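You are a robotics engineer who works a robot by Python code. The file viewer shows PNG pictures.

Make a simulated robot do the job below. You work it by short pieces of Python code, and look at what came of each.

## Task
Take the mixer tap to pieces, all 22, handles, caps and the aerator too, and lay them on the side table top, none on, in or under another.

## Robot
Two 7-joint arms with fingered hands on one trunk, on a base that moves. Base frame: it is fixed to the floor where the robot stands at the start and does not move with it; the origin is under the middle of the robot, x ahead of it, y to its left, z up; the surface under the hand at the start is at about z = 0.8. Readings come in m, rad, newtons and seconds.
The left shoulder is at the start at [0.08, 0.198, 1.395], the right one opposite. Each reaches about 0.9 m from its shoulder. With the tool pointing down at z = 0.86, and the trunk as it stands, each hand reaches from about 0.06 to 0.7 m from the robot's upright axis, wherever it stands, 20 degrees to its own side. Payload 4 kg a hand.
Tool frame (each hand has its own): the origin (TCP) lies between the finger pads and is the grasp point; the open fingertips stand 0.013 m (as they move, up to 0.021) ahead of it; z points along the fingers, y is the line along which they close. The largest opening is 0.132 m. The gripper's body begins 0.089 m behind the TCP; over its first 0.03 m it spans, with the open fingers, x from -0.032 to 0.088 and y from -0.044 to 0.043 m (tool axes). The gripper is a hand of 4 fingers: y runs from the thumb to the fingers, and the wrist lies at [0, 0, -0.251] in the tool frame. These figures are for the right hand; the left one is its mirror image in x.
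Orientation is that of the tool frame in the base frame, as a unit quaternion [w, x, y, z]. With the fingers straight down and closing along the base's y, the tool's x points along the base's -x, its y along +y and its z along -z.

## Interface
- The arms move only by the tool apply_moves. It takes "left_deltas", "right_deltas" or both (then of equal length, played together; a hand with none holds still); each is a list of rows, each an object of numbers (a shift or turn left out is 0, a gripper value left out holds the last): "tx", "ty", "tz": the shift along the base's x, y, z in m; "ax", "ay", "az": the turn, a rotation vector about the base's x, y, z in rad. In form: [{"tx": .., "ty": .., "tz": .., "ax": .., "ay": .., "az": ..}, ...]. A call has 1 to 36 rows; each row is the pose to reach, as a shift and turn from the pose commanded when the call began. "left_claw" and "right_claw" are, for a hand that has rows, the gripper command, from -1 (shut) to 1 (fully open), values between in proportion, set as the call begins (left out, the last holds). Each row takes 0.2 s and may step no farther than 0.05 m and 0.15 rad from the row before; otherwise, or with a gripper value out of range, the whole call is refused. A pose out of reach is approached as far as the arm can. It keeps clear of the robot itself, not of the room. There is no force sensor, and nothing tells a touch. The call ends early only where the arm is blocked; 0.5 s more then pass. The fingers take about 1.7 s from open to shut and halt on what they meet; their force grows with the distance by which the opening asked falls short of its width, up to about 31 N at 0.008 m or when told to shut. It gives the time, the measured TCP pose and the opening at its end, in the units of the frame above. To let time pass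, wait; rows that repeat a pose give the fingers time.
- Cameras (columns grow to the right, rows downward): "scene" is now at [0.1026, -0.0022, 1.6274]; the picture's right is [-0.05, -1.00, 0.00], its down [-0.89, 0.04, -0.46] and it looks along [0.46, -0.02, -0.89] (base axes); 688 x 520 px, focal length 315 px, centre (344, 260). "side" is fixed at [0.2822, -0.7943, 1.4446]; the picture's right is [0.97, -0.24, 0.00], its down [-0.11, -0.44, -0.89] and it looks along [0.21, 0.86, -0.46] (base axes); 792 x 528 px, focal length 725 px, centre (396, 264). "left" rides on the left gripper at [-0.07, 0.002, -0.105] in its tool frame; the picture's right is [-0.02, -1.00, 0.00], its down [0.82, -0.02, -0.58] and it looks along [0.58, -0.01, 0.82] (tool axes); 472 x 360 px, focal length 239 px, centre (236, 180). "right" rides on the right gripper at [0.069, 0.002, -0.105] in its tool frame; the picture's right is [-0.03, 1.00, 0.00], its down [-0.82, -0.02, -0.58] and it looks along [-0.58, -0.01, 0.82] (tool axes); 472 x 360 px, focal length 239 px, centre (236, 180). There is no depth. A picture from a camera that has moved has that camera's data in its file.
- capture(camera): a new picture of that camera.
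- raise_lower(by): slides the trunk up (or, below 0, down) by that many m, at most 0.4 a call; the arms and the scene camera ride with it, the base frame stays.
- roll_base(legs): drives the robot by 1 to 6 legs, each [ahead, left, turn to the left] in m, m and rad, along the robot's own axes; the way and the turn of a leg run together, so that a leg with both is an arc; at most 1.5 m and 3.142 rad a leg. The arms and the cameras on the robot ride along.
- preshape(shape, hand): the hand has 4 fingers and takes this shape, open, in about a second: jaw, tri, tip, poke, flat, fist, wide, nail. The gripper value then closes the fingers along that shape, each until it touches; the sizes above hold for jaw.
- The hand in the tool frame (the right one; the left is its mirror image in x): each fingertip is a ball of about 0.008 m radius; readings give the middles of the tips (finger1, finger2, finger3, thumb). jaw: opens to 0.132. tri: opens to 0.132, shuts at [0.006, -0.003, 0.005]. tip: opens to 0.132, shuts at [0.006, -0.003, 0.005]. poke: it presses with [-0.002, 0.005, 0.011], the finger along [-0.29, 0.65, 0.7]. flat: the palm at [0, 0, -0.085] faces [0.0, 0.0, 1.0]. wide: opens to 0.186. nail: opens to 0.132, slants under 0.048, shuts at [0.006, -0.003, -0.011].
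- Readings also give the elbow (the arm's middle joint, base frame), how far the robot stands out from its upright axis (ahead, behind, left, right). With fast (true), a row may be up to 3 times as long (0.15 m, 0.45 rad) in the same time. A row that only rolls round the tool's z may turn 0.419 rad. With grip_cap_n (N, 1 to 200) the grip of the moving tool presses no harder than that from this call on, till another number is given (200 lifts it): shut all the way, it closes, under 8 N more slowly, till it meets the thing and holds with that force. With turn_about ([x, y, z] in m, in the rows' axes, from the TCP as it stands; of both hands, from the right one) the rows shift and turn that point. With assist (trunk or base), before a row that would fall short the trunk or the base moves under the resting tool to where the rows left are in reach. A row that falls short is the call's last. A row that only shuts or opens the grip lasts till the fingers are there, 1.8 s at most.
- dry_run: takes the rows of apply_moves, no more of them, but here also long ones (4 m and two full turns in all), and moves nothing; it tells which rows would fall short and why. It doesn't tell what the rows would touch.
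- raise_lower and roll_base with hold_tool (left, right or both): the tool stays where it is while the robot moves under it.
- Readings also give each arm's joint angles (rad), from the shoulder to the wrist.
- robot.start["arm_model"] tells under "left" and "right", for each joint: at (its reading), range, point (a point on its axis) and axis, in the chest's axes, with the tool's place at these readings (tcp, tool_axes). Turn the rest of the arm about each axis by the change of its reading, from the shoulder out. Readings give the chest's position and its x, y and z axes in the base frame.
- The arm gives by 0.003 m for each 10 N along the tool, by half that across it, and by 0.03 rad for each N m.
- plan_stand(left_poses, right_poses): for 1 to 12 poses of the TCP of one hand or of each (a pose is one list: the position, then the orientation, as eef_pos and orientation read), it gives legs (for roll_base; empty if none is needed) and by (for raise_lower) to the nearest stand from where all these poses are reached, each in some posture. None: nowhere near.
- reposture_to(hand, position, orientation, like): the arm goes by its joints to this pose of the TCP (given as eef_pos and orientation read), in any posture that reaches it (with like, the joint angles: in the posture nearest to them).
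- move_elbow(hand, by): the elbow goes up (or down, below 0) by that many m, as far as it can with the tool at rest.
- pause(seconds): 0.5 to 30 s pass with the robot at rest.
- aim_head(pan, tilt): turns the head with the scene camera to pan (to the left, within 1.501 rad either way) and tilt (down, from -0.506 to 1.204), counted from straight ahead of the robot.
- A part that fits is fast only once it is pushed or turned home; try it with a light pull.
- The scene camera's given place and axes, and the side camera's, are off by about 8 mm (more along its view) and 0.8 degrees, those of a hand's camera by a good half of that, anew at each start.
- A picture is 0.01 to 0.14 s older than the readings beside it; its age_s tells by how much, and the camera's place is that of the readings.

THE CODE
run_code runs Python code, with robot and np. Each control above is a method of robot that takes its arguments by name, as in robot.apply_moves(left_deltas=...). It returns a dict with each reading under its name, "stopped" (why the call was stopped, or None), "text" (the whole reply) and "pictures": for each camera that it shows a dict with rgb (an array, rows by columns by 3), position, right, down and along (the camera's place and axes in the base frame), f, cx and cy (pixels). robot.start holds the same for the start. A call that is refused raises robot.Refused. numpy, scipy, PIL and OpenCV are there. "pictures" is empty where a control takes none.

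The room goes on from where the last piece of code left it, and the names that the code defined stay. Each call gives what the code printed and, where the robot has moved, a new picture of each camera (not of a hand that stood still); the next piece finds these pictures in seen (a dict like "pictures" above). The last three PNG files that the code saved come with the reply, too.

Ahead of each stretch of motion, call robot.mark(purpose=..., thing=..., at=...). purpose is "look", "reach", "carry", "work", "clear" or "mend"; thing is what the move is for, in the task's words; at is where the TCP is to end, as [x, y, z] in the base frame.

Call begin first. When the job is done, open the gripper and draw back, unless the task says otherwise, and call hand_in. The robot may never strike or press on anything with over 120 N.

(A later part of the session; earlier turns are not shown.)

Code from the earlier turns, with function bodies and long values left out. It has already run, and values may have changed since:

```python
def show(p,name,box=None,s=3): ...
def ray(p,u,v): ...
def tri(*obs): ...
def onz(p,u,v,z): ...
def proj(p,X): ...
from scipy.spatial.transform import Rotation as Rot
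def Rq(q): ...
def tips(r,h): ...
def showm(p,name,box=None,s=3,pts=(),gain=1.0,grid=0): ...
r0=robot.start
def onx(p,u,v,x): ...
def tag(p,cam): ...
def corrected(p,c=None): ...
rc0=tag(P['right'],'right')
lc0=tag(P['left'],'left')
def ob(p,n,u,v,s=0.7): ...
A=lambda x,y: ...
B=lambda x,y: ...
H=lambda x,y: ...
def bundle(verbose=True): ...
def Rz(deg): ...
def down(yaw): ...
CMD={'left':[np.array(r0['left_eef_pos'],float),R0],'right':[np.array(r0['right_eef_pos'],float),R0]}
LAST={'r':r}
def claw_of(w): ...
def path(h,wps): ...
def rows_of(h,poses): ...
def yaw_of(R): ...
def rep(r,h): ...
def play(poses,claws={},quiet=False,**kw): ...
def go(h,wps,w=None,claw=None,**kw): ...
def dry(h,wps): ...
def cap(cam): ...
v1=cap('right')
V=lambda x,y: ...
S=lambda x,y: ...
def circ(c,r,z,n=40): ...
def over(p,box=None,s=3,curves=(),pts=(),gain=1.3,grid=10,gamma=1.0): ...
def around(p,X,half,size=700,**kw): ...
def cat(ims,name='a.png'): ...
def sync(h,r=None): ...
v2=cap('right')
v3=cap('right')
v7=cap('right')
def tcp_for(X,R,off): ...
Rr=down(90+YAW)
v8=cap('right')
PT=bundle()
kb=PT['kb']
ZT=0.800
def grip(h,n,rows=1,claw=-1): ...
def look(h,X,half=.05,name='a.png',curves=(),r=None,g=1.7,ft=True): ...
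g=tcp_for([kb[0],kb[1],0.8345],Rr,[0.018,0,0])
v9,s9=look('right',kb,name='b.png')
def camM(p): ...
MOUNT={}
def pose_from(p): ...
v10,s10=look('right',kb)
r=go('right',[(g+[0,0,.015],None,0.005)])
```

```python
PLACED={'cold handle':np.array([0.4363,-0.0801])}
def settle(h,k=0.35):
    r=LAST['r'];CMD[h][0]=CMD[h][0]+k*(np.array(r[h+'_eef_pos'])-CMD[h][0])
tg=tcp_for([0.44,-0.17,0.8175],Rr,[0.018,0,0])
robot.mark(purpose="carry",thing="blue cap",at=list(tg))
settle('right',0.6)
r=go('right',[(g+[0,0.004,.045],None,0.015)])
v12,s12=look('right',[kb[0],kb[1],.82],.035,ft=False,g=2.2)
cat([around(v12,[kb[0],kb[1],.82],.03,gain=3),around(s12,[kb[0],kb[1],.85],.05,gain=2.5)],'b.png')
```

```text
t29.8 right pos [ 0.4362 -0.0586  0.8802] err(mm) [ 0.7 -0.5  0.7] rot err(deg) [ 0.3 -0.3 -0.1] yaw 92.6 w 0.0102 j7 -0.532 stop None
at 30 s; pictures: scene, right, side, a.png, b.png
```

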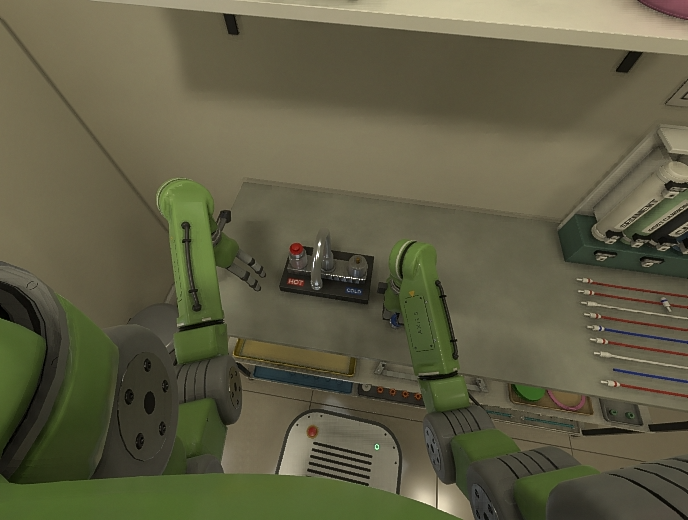

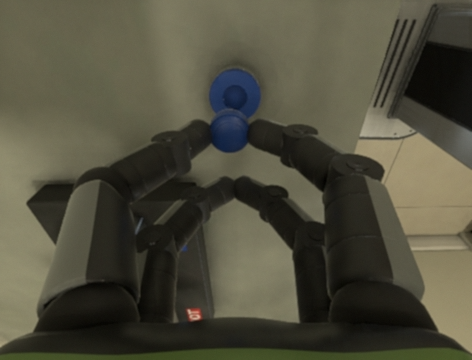

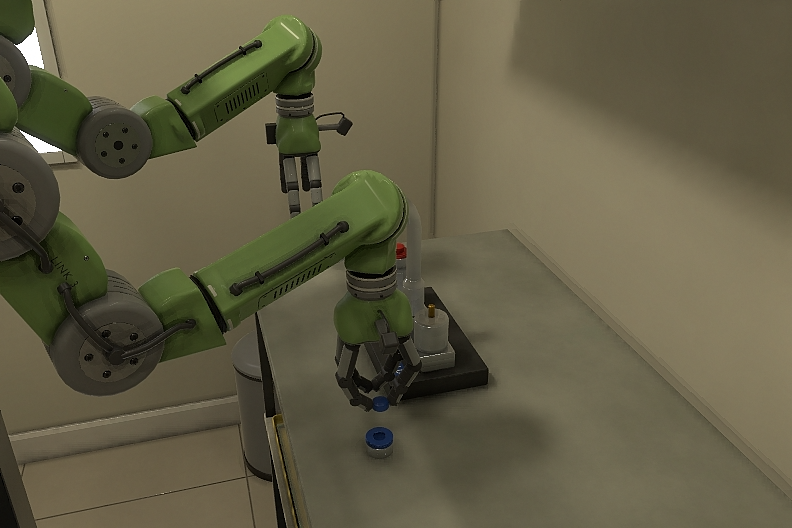

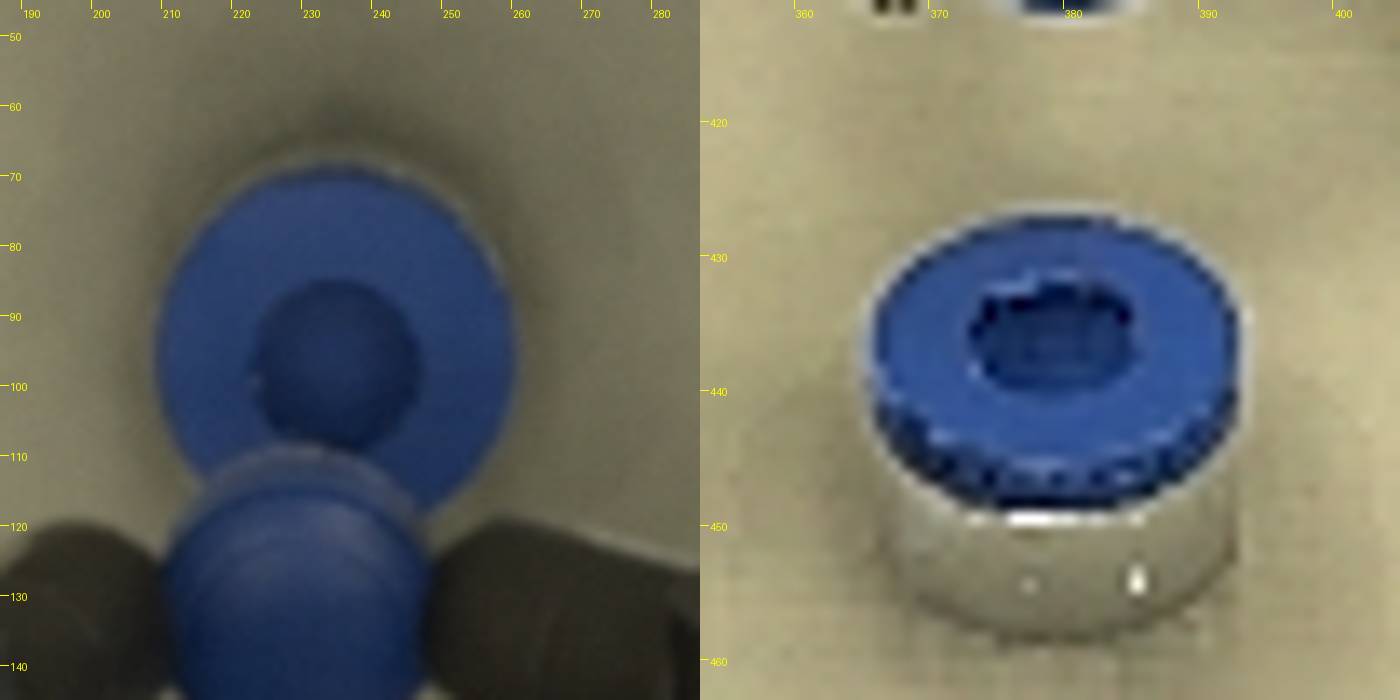

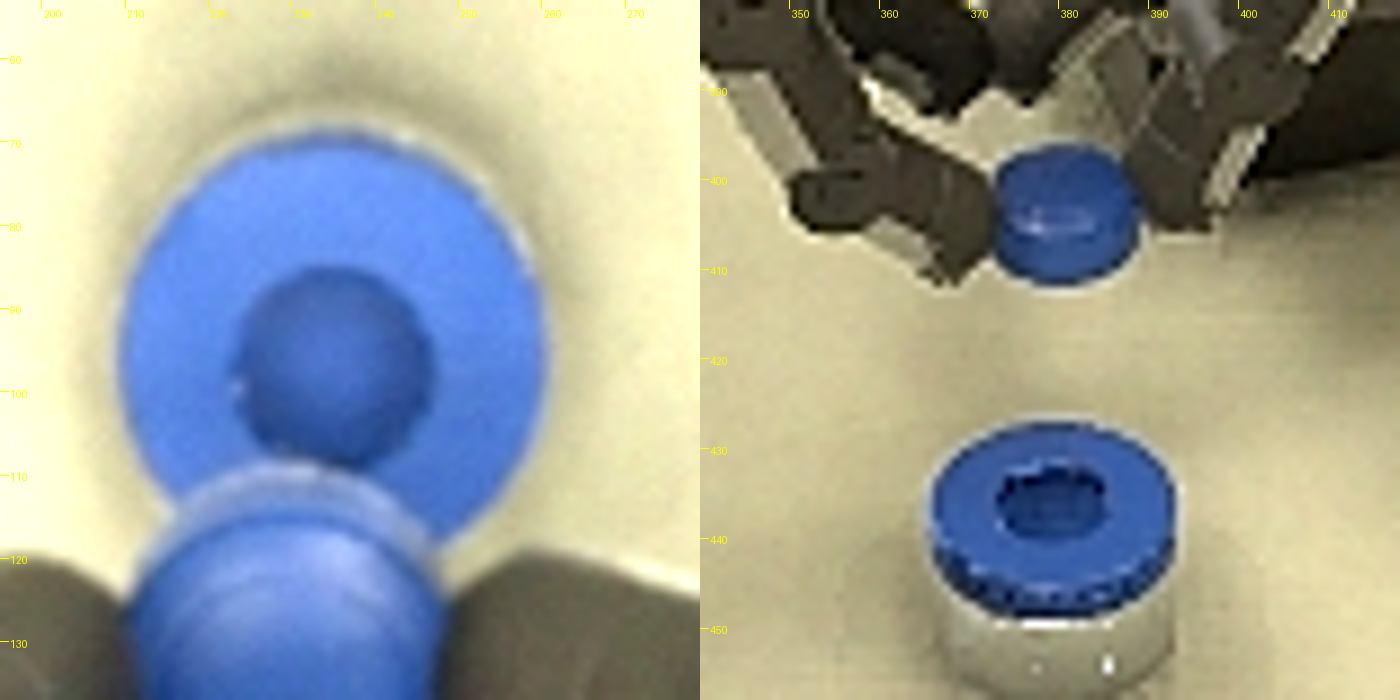

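```python
r=go('right',[(tg+[0,0.03,.05],None,0.035),(tg+[0,0,.02],None,0.025),(tg+[0,0,.002],None,0.009)])
v13,s13=look('right',[0.44,-0.17,.81],.04,curves=[circ([0.442,-0.17],.0105,ZT)])
```

```text
t31.5 right pos [ 0.4403 -0.1519  0.8186] err(mm) [ 1.1  0.1 -0.9] rot err(deg) [ 0.4 -0.2 -0.1] yaw 92.6 w 0.0102 j7 -0.611 stop None
at 31 s; pictures: scene, right, side, a.png
```

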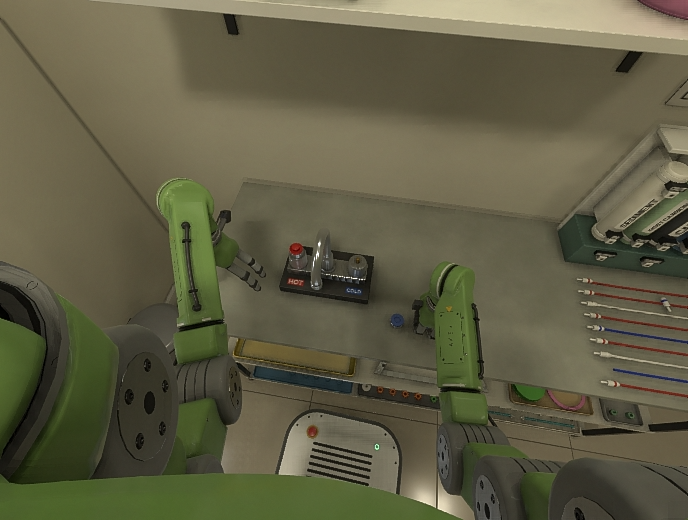

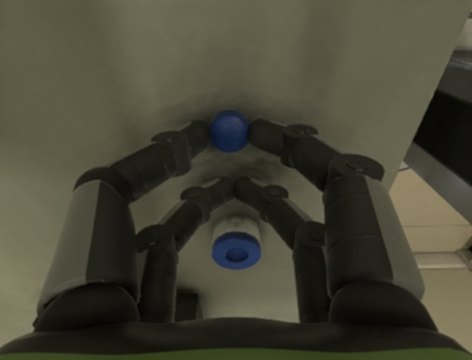

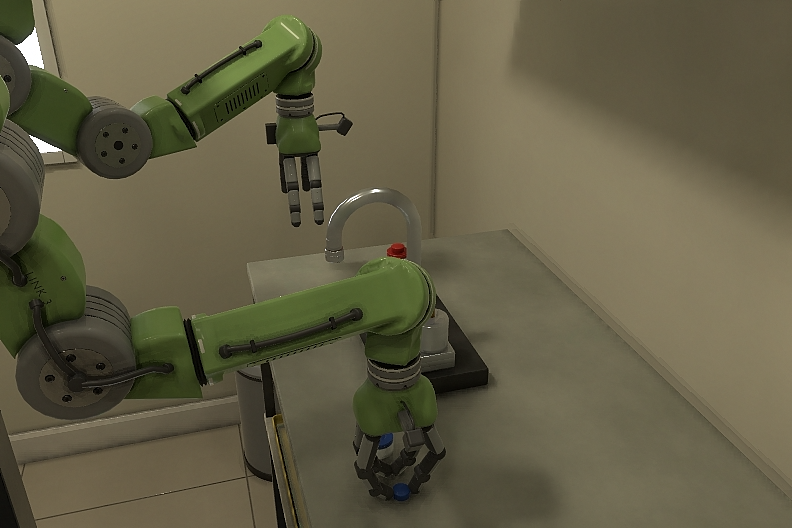

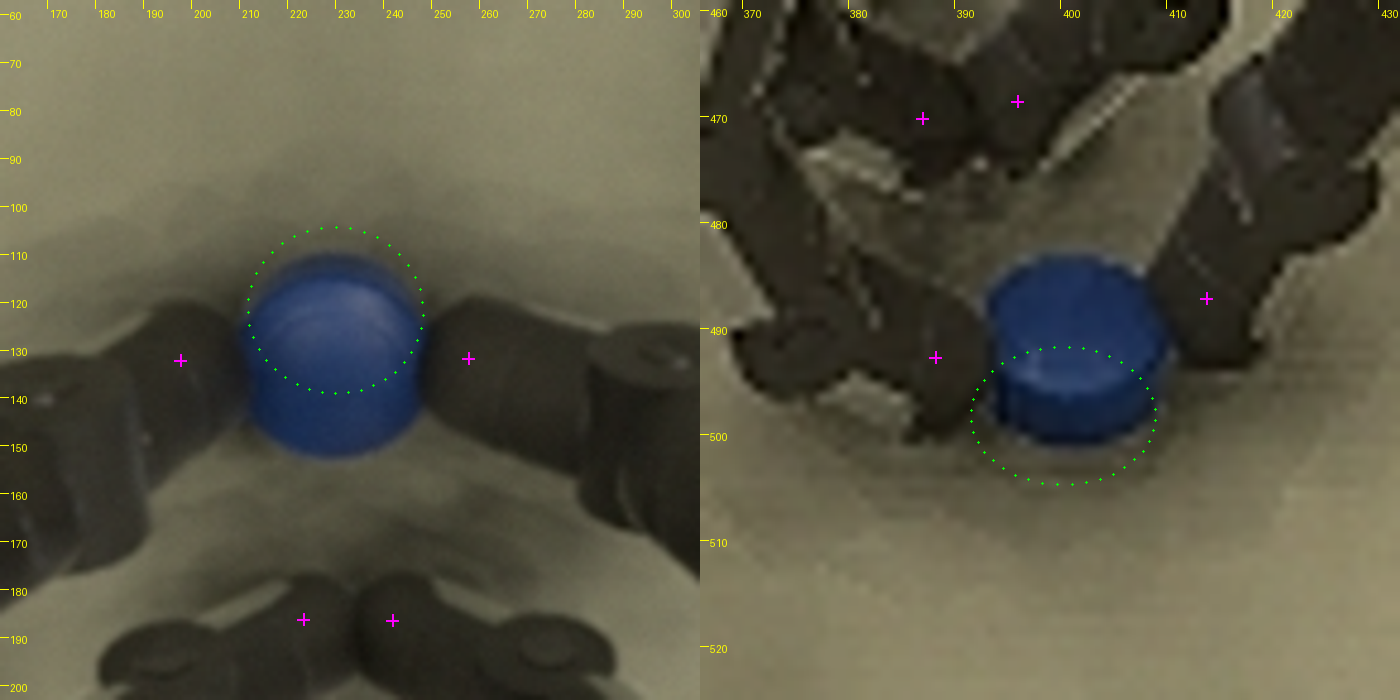

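```python
r=go('right',[(tg+[0,0,-.001],None)])
robot.mark(purpose="clear",thing="blue cap",at=list(tg+[0,0,.05]))
r=go('right',[(None,None)],w=0.038)
PLACED['blue cap']=np.array([0.442,-0.17])
cb=PT['blue'][:2].copy()
robot.mark(purpose="reach",thing="cold shroud",at=[*cb,0.895])
r=go('right',[(tg+[0,0,.03],None,0.015),([0.48,-0.08,0.92],None,0.045),([0.535,0.01,0.965],None,0.04),([*cb,0.955],None,0.03)],w=0.065)
cv=[circ(cb,.024,.908),circ(cb,.024,.858),circ(cb,.004,.925)]
v14,s14=look('right',[*cb,.9],.05,curves=cv)
cat([around(v14,[*cb,.9],.04,gain=1.5),around(s14,[0.44,-0.125,.81],.08,gain=2)],'b.png')
```

```text
t31.9 right pos [ 0.4401 -0.1511  0.8171] err(mm) [0.9 0.9 0.6] rot err(deg) [ 0.4 -0.2 -0.1] yaw 92.6 w 0.0102 j7 -0.602 stop None
t33.4 right pos [ 0.4403 -0.1511  0.8174] err(mm) [1.1 0.9 0.9] rot err(deg) [ 0.4 -0.2 -0.1] yaw 92.6 w 0.0382 j7 -0.602 stop None
t36.7 right pos [0.5443 0.054  0.9574] err(mm) [-1.2 -0.3  2.4] rot err(deg) [ 0.4 -0.2 -0.1] yaw 92.6 w 0.0651 j7 -0.422 stop None
at 37 s; pictures: scene, right, side, a.png, b.png
```

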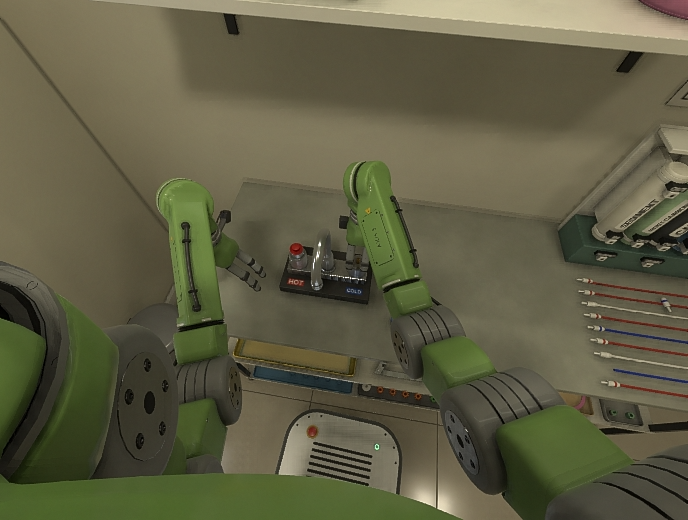

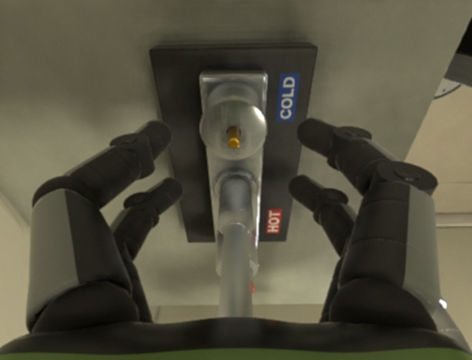

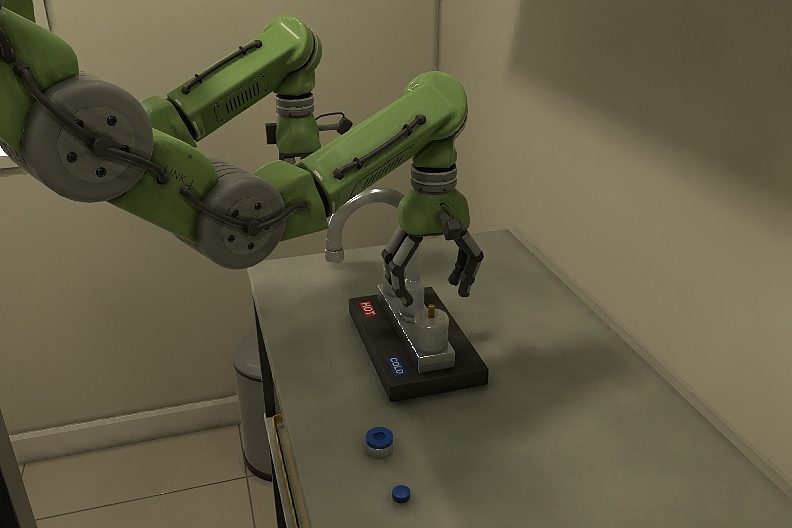

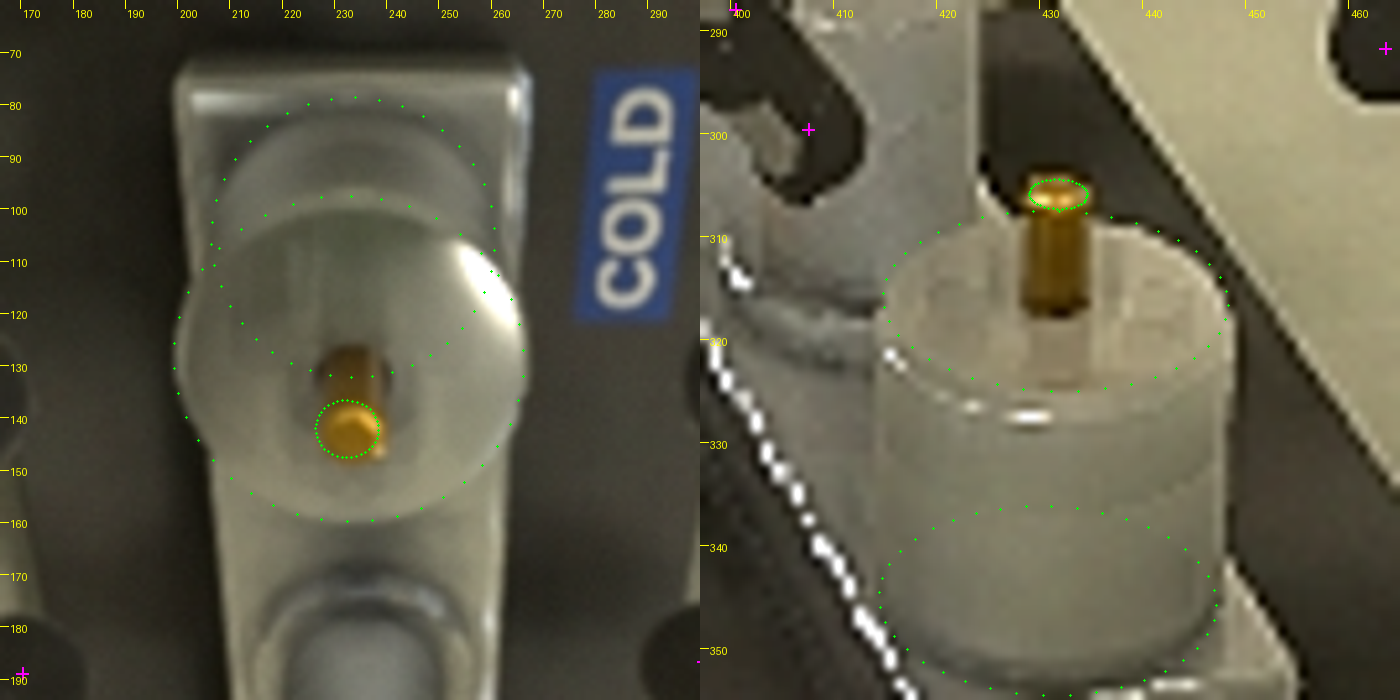

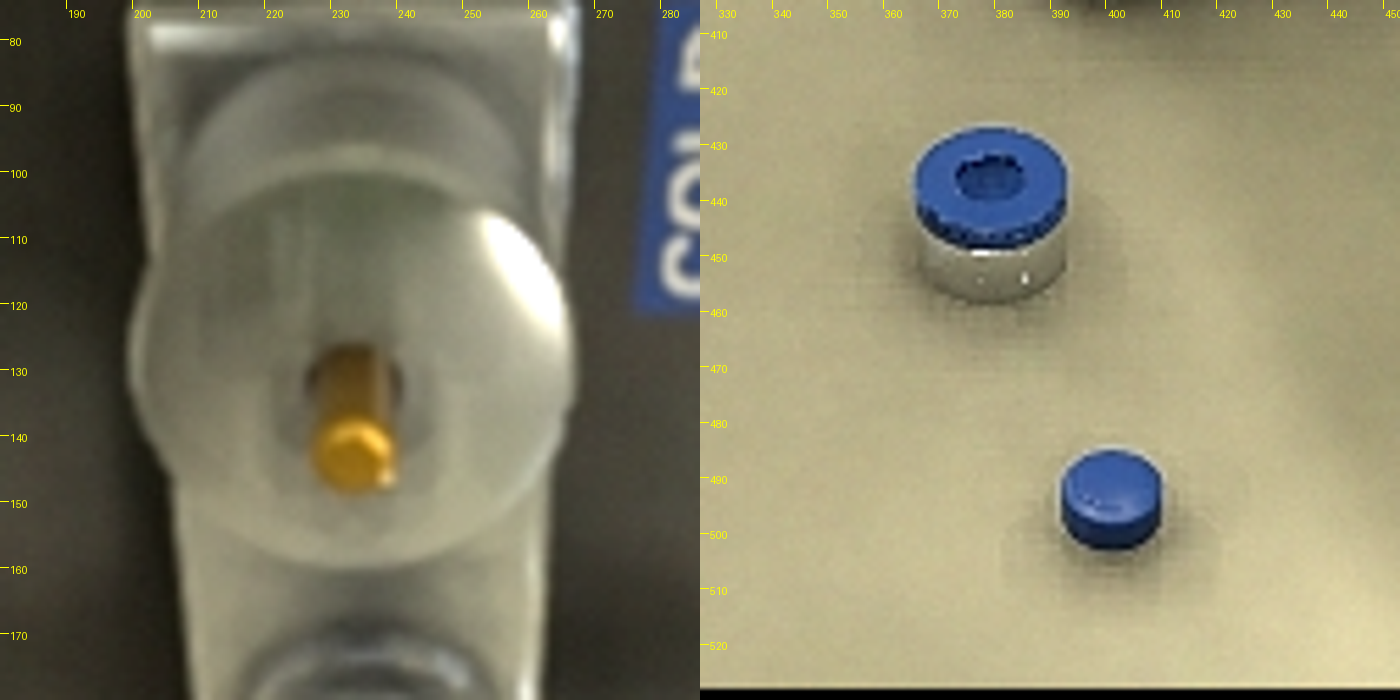

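```python
cb=np.array([0.5453,0.0548])
r=go('right',[([*cb,0.915],None,0.02),([*cb,0.894],None,0.011)])
robot.mark(purpose="work",thing="cold shroud",at=[*cb,0.90])
r=grip('right',14,rows=1)
r=go('right',[([*cb,0.900],None,0.003)])
print(r['right_fingertips'])
v15,s15=look('right',[*cb,.88],.06,curves=cv)
```

```text
t38.1 right pos [0.5443 0.055  0.8935] err(mm) [-1.   0.2 -0.5] rot err(deg) [ 0.2 -0.1 -0.1] yaw 92.6 w 0.0651 j7 -0.237 stop None
t39.8 right pos [0.5443 0.055  0.8936] err(mm) [-1.   0.2 -0.4] rot err(deg) [ 0.4 -0.2 -0.1] yaw 92.6 w 0.0306 j7 -0.237 stop None
[[0.0176, 0.0232, 0.0055], [-0.018, 0.0226, 0.0049], [-0.0175, -0.0233, 0.0045], [0.0186, -0.0226, 0.0051]]
t40.6 right pos [0.5457 0.0541 0.899 ] err(mm) [ 0.4 -0.7 -1. ] rot err(deg) [ 0.5 -0.3 -0.1] yaw 92.6 w 0.0307 j7 -0.251 stop None
[[0.0176, 0.0232, 0.0055], [-0.018, 0.0223, 0.0058], [-0.018, -0.0218, 0.005], [0.0188, -0.0219, 0.005]]
at 41 s; pictures: scene, right, side, a.png
```

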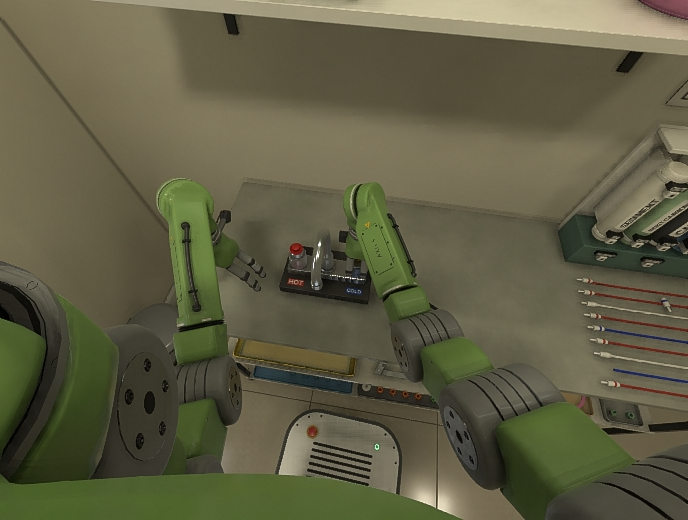

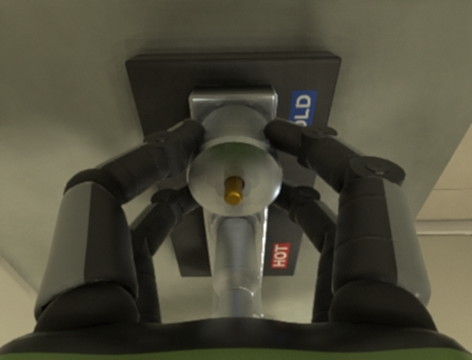

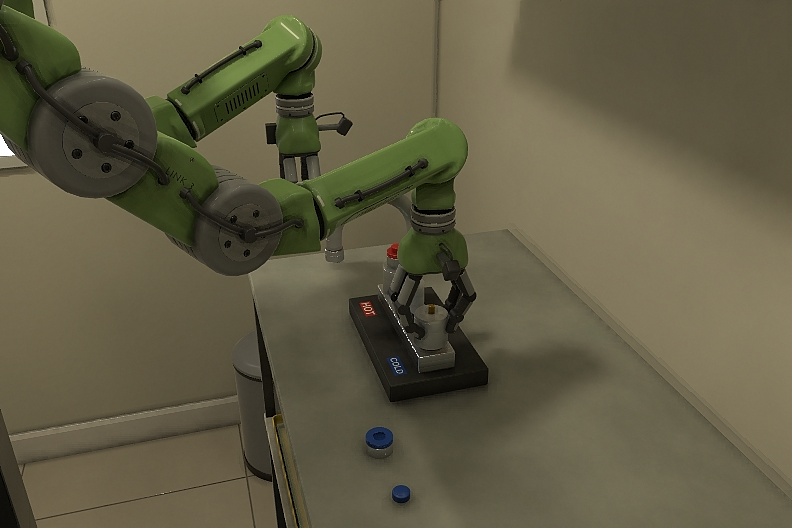

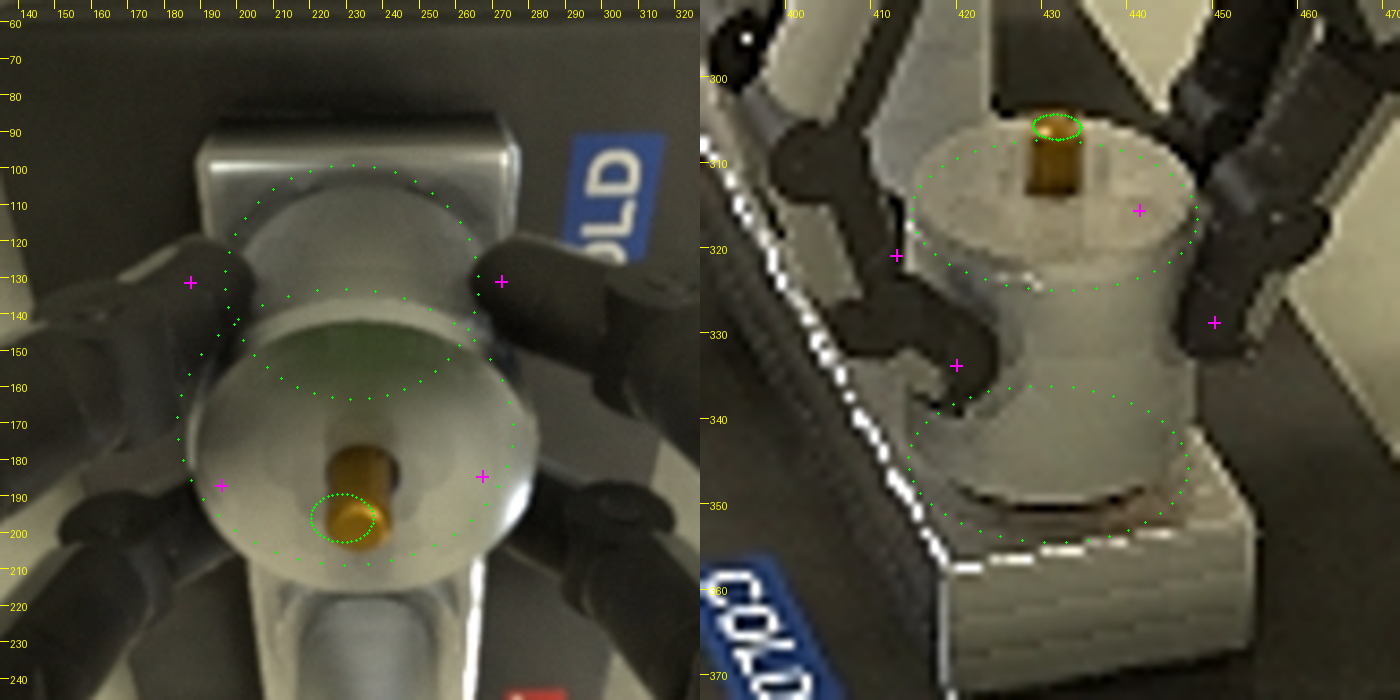

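```python
tg=np.array([0.63,-0.11,0.8355])
robot.mark(purpose="carry",thing="cold shroud",at=list(tg))
r=go('right',[([*cb,0.915],None,0.008),([*cb,0.972],None,0.015),([cb[0]+0.005,cb[1]-0.02,0.982],None,0.025),([0.59,-0.04,0.96],None,0.035),(tg+[0,0.01,.06],None,0.035),(tg+[0,0,.018],None,0.022),(tg,None,0.007)])
v16,s16=look('right',[tg[0],tg[1],.82],.06,curves=[circ(tg,.024,ZT)])
k16=cap('scene')
cat([around(s16,[*cb,.89],.05,gain=1.7),around(k16,[*cb,.89],.05,gain=1.7)],'b.png')
```

```text
t45.3 right pos [ 0.6311 -0.1092  0.8359] err(mm) [1.1 0.8 0.4] rot err(deg) [ 0.4 -0.2 -0.1] yaw 92.6 w 0.03 j7 -0.346 stop None
at 45 s; pictures: scene, right, side, a.png, b.png
```

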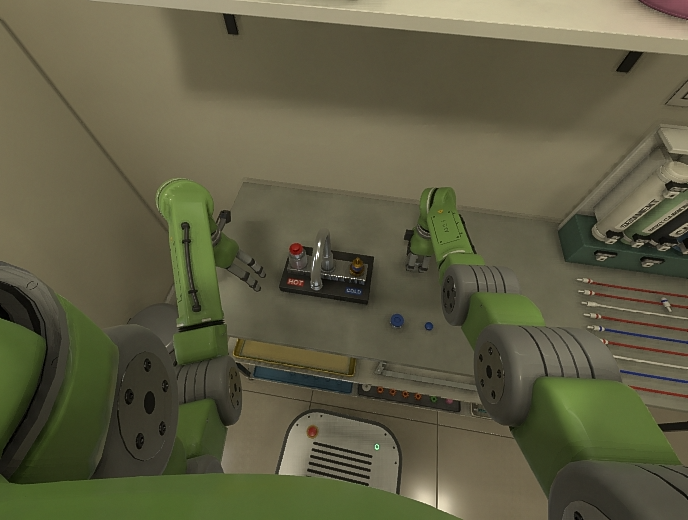

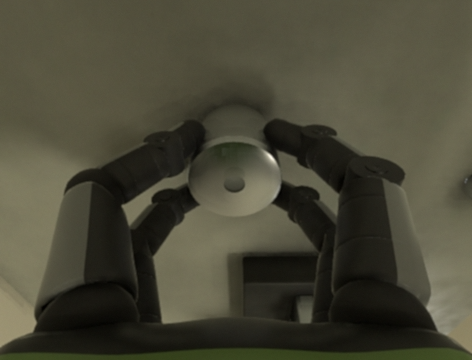

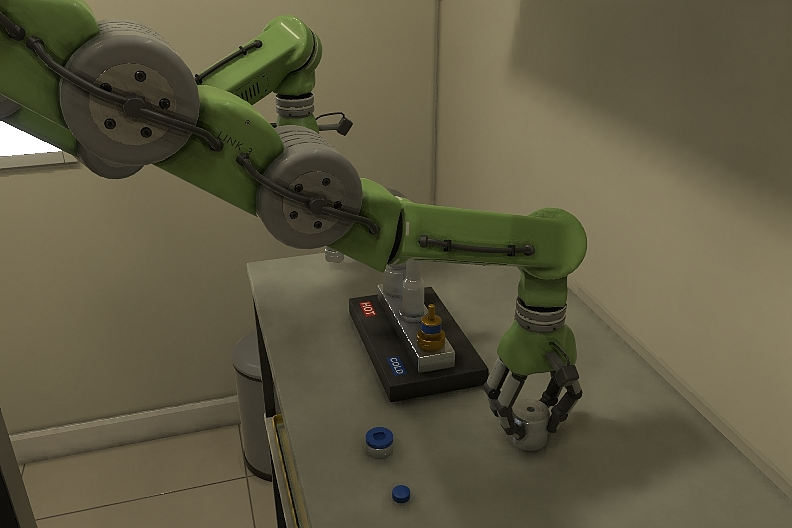

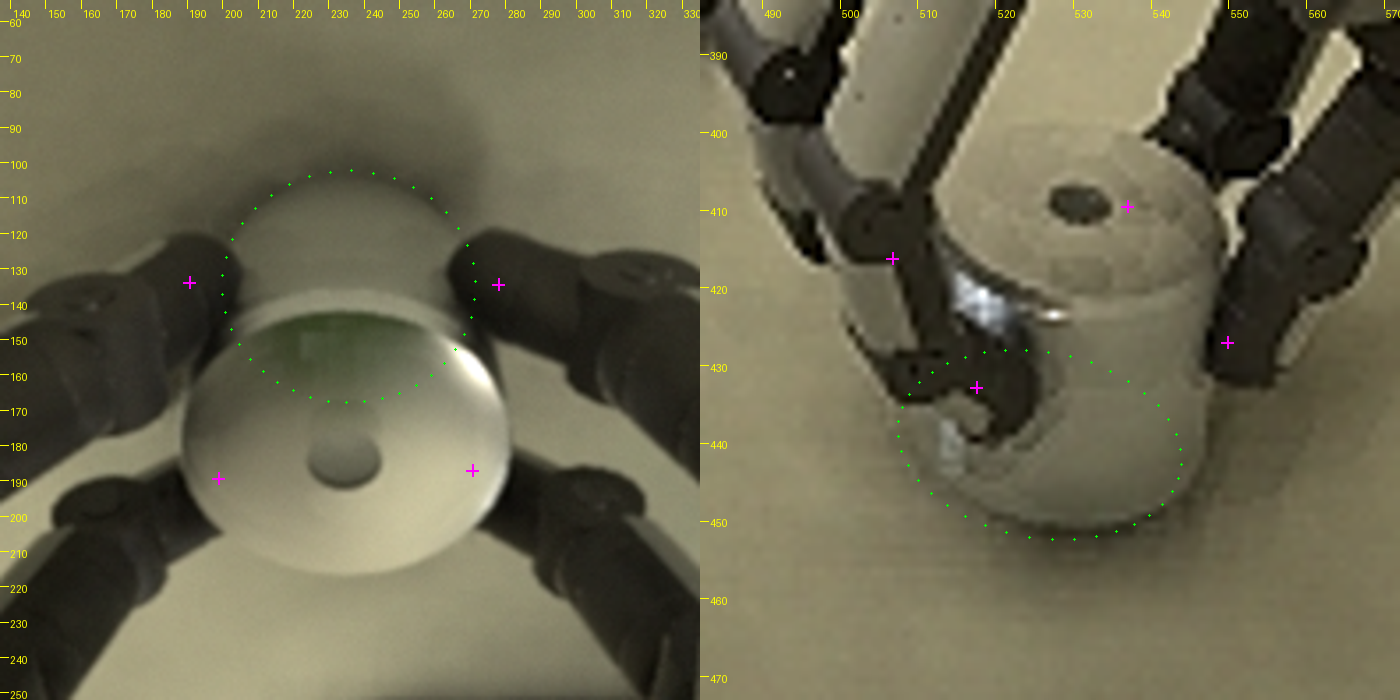

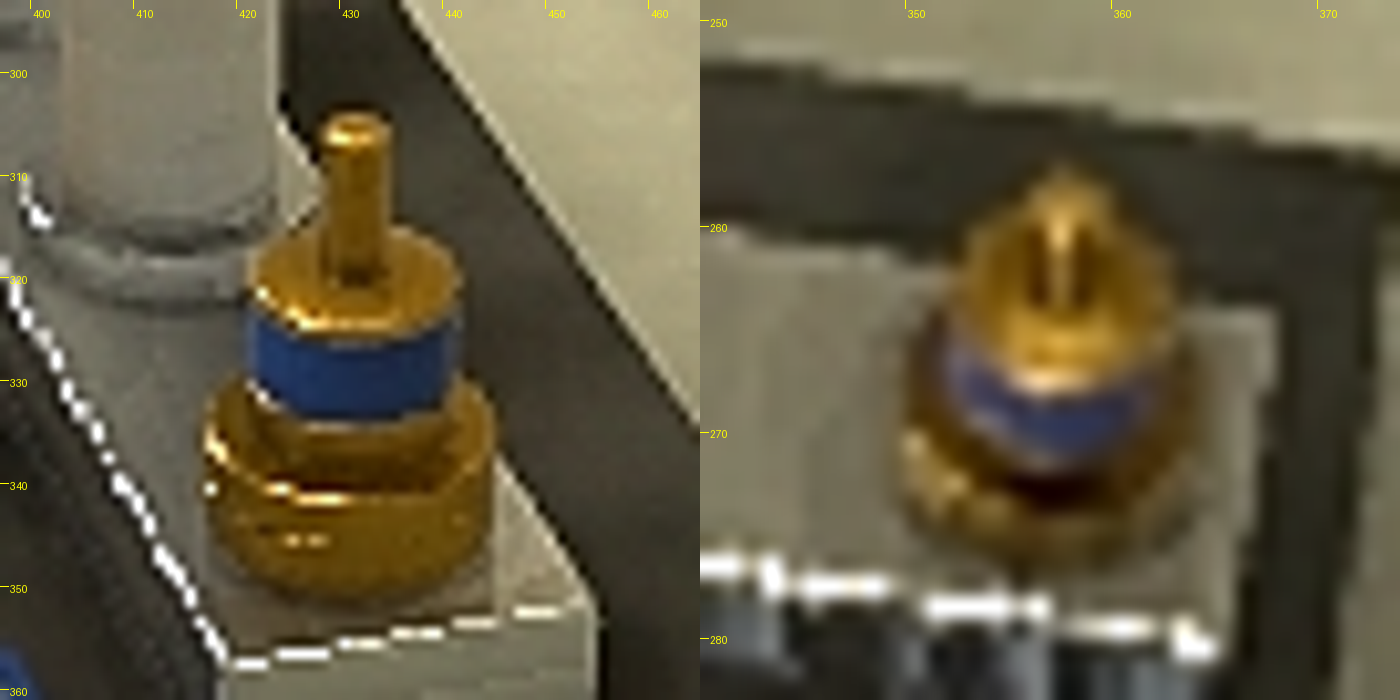

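```python
r=go('right',[(tg+[0,0,-.001],None)],quiet=True)
robot.mark(purpose="clear",thing="cold shroud",at=list(tg+[0,0,.05]))
r=go('right',[(None,None)],w=0.055,quiet=True)
PLACED['cold shroud']=tg[:2].copy()
robot.mark(purpose="reach",thing="cold cartridge",at=[*cb,0.895])
r=go('right',[(tg+[0,0,.04],None,0.02),([0.59,-0.06,0.92],None,0.04),([cb[0],0.0,0.93],None,0.03)],w=0.055)
cv=[circ(cb,.0145,.902),circ(cb,.0145,.888),circ(cb,.020,.877),circ(cb,.020,.860),circ(cb,.004,.925)]
v17,s17=look('right',[*cb,.89],.05,curves=cv,ft=False)
cat([around(v17,[*cb,.89],.05,gain=1.5),around(v17,[0.541,0.139,.89],.06,gain=1.5)],'b.png')
```

```text
t49.4 right pos [ 0.5465 -0.0018  0.931 ] err(mm) [ 1.2 -1.8  1. ] rot err(deg) [ 0.2 -0.2 -0.1] yaw 92.6 w 0.055 j7 -0.497 stop None
at 49 s; pictures: scene, right, side, a.png, b.png
```

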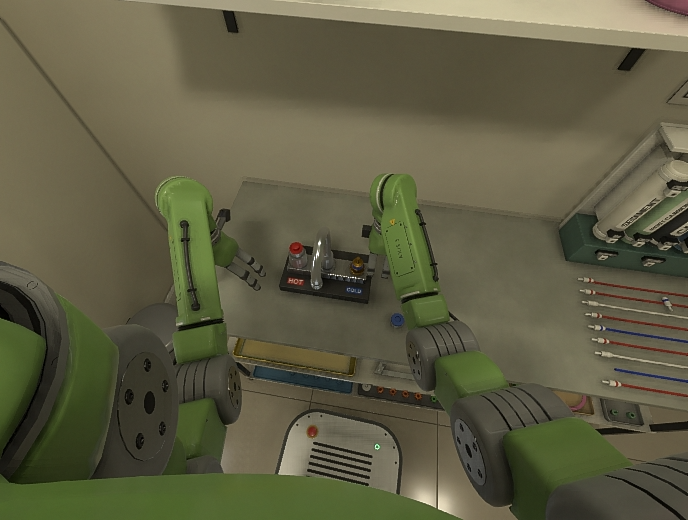

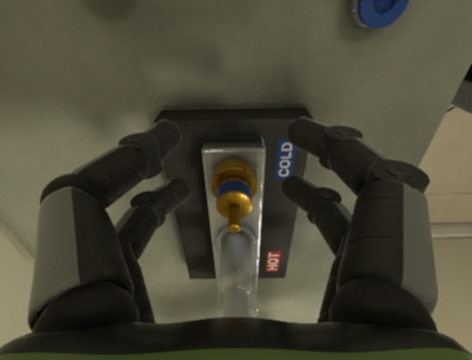

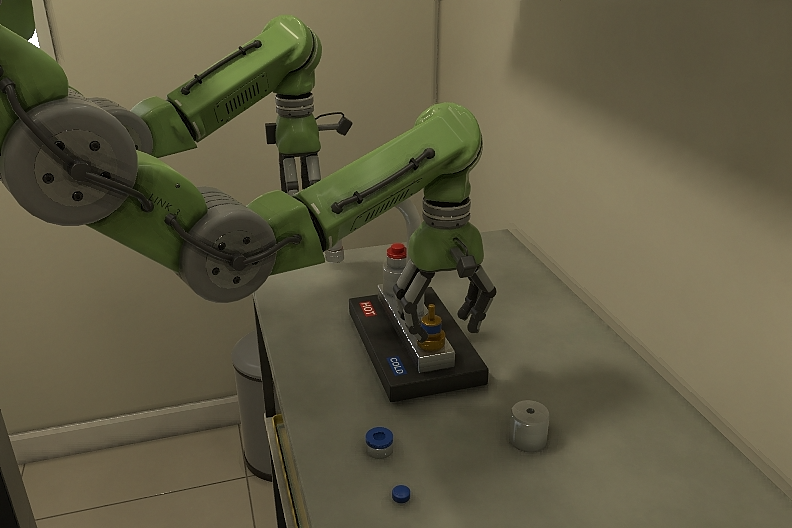

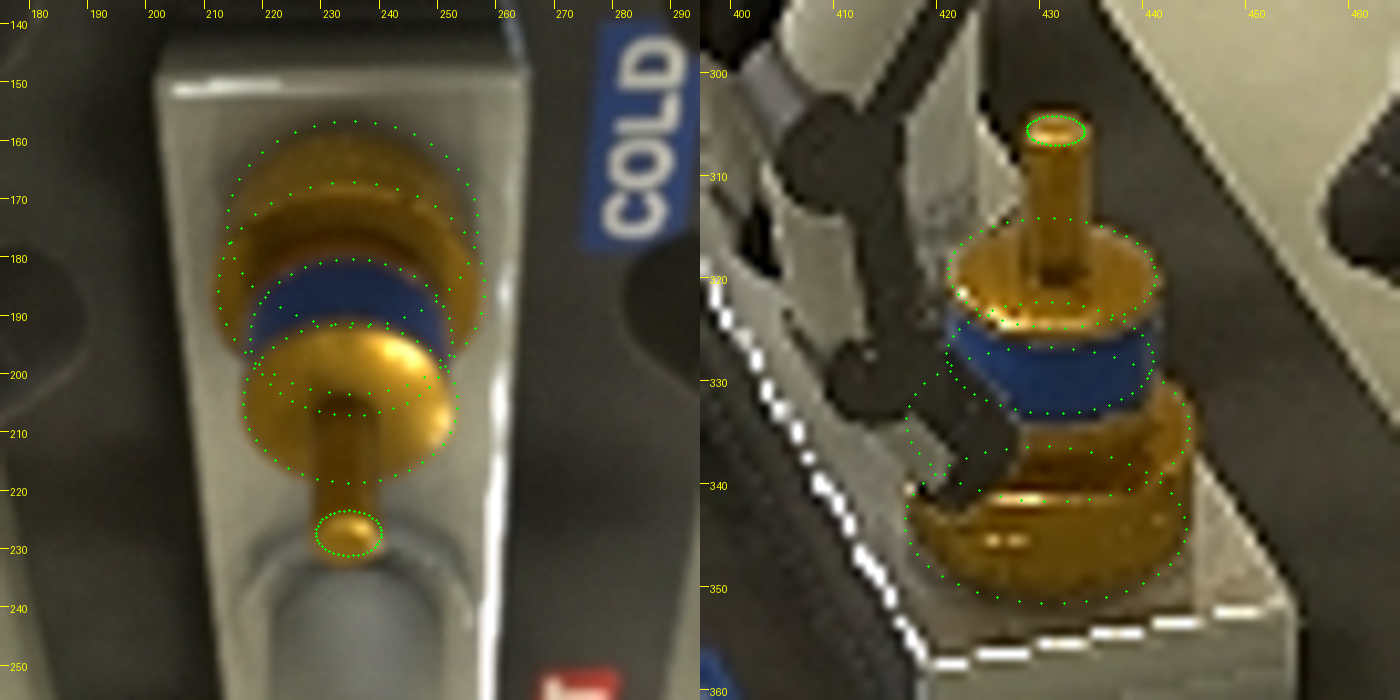

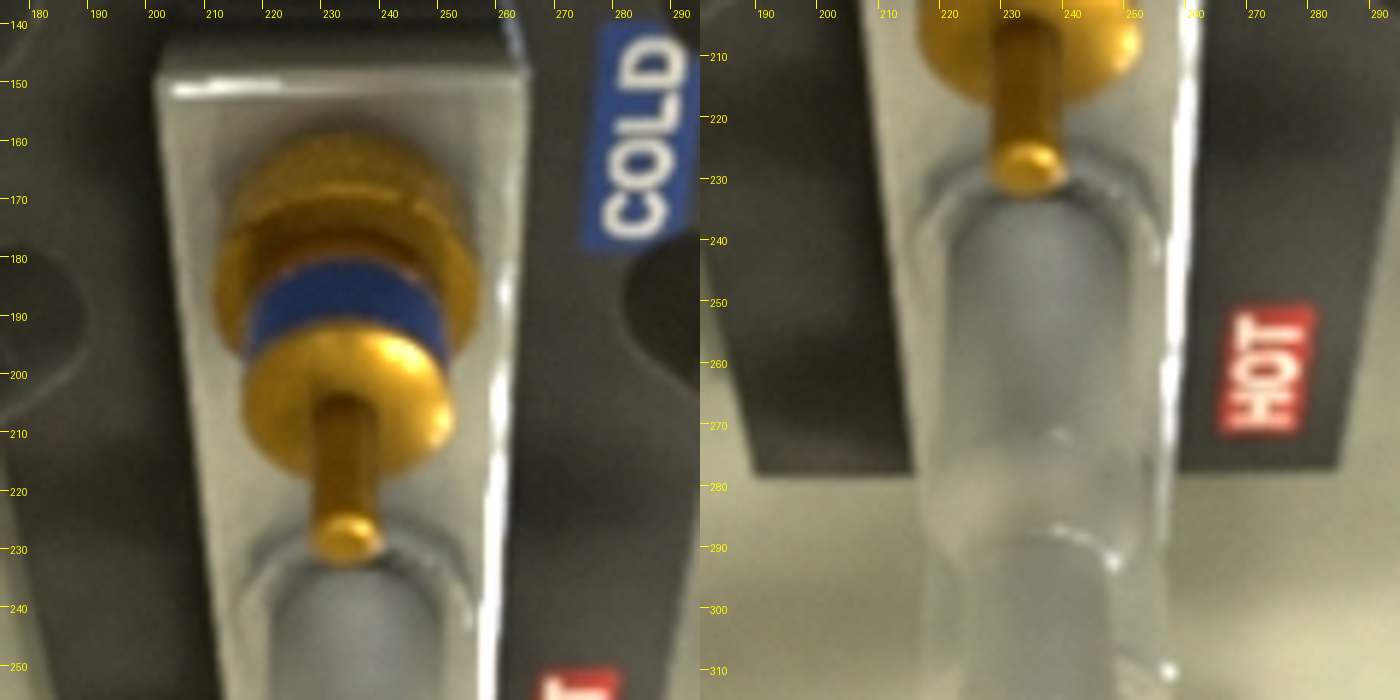

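```python
robot.mark(purpose="reach",thing="cold retaining nut",at=[*cb,0.8775])
r=go('right',[([cb[0],0.03,0.945],down(75),0.025),([*cb,0.93],down(58),0.02),([*cb,0.895],down(52),0.018),([*cb,0.878],None,0.009)],w=0.052)
robot.mark(purpose="work",thing="cold retaining nut",at=[*cb,0.883])
r=grip('right',16,rows=1)
r=go('right',[([*cb,0.883],None,0.0025)])
print(r['right_fingertips'])
v18,s18=look('right',[*cb,.88],.05,curves=cv)
```

```text
t51.8 right pos [0.5466 0.0561 0.8783] err(mm) [1.3 1.3 0.3] rot err(deg) [ 0.3 -0.  -0.2] yaw 51.8 w 0.0521 j7 0.51 stop None
t53.5 right pos [0.547  0.056  0.8779] err(mm) [ 1.7  1.2 -0.1] rot err(deg) [ 0.2 -0.2 -0. ] yaw 52.0 w 0.0232 j7 0.508 stop None
[[0.0177, 0.019, 0.0041], [-0.018, 0.0162, 0.0042], [-0.0184, -0.0158, 0.0039], [0.0193, -0.0192, 0.0053]]
t54.2 right pos [0.5468 0.0553 0.8793] err(mm) [ 1.5  0.5 -3.7] rot err(deg) [0.1 0.1 0.1] yaw 52.1 w 0.0216 j7 0.497 stop None
[[0.0177, 0.019, 0.0041], [-0.018, 0.0162, 0.0042], [-0.0188, -0.0149, 0.0037], [0.0192, -0.0169, 0.0042]]
at 54 s; pictures: scene, right, side, a.png
```

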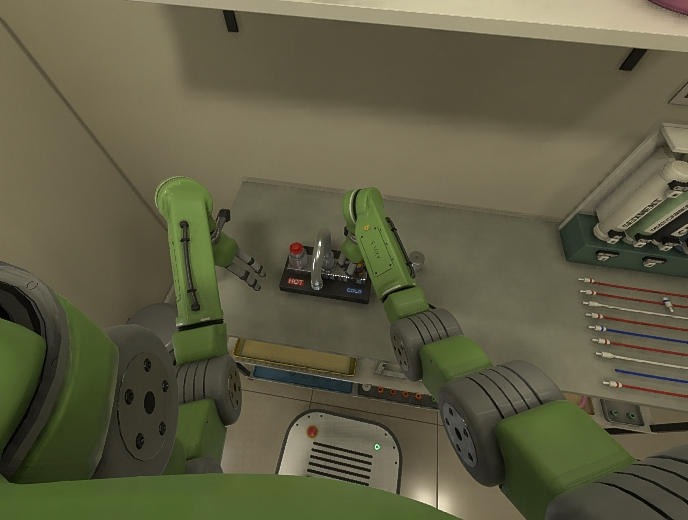

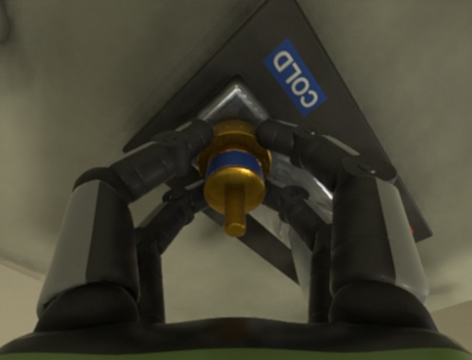

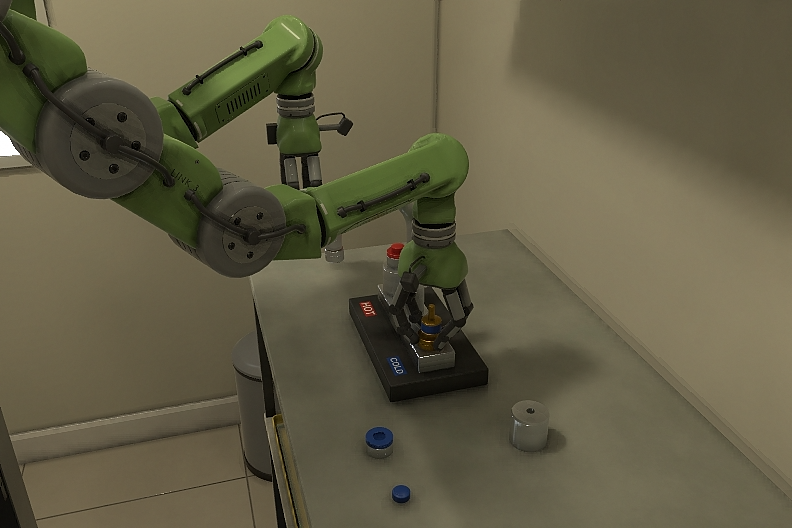

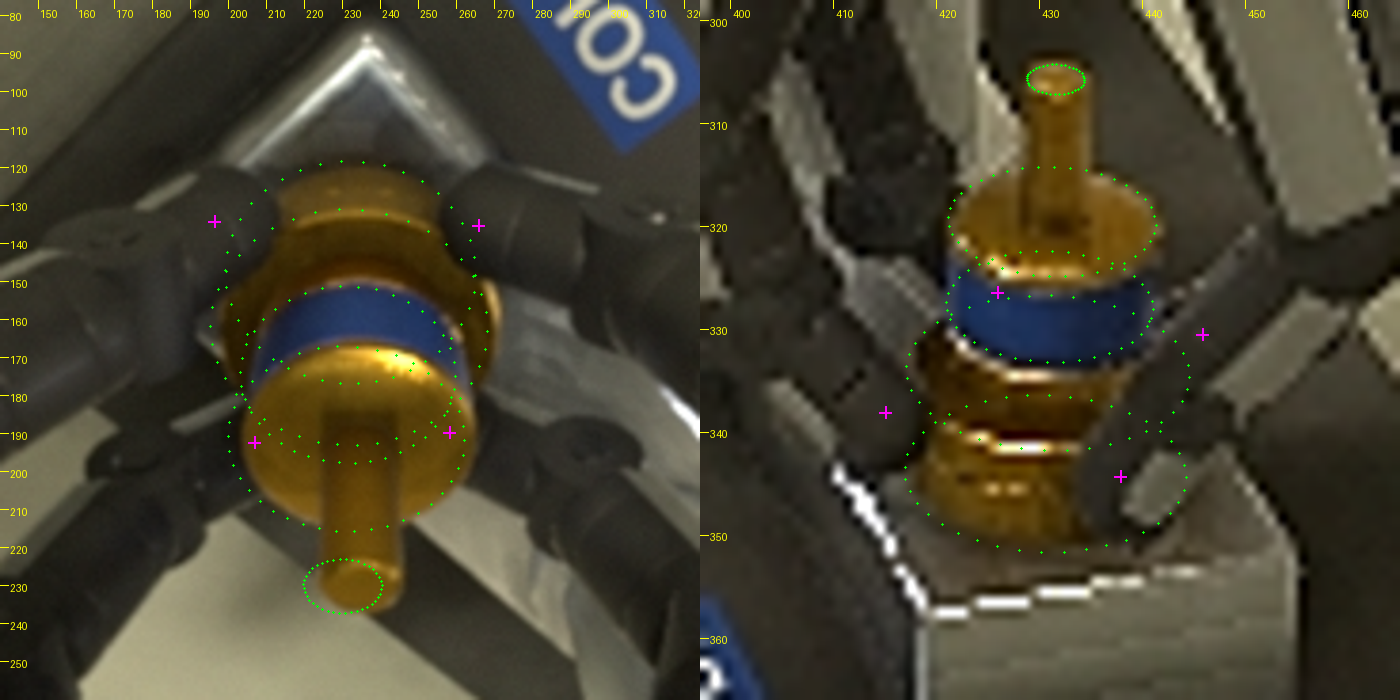

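```python
CMD['right'][0][:2]+= [0.001,0.0008]
cb=np.array([0.5456,0.0546])
r=go('right',[([*cb,0.8795],down(54)),([*cb,0.8795],down(84),None,0.11)],claw=-1,grip_cap_n=20)
print(r['right_fingertips'])
v19,s19=look('right',[*cb,.88],.05,curves=cv)
def basechk(s):
    return around(s,[0.54,0.10,0.85],.16,gain=1.7,pts=[PT[k] for k in ['bFRt','bBRt','bFLt','bFRb','yFRt','yFLt']])
cat([basechk(s19),around(s19,[*cb,.88],.04,gain=1.7)],'b.png')
```

```text
t55.8 right pos [0.5454 0.0573 0.8789] err(mm) [-0.2  2.7 -0.6] rot err(deg) [ 0.4  0.1 -1.1] yaw 82.9 w 0.0198 j7 -0.037 stop None
[[0.0189, 0.0184, 0.0041], [-0.018, 0.014, 0.0042], [-0.0188, -0.0149, 0.0037], [0.0212, -0.0159, 0.0047]]
at 56 s; pictures: scene, right, side, a.png, b.png
```

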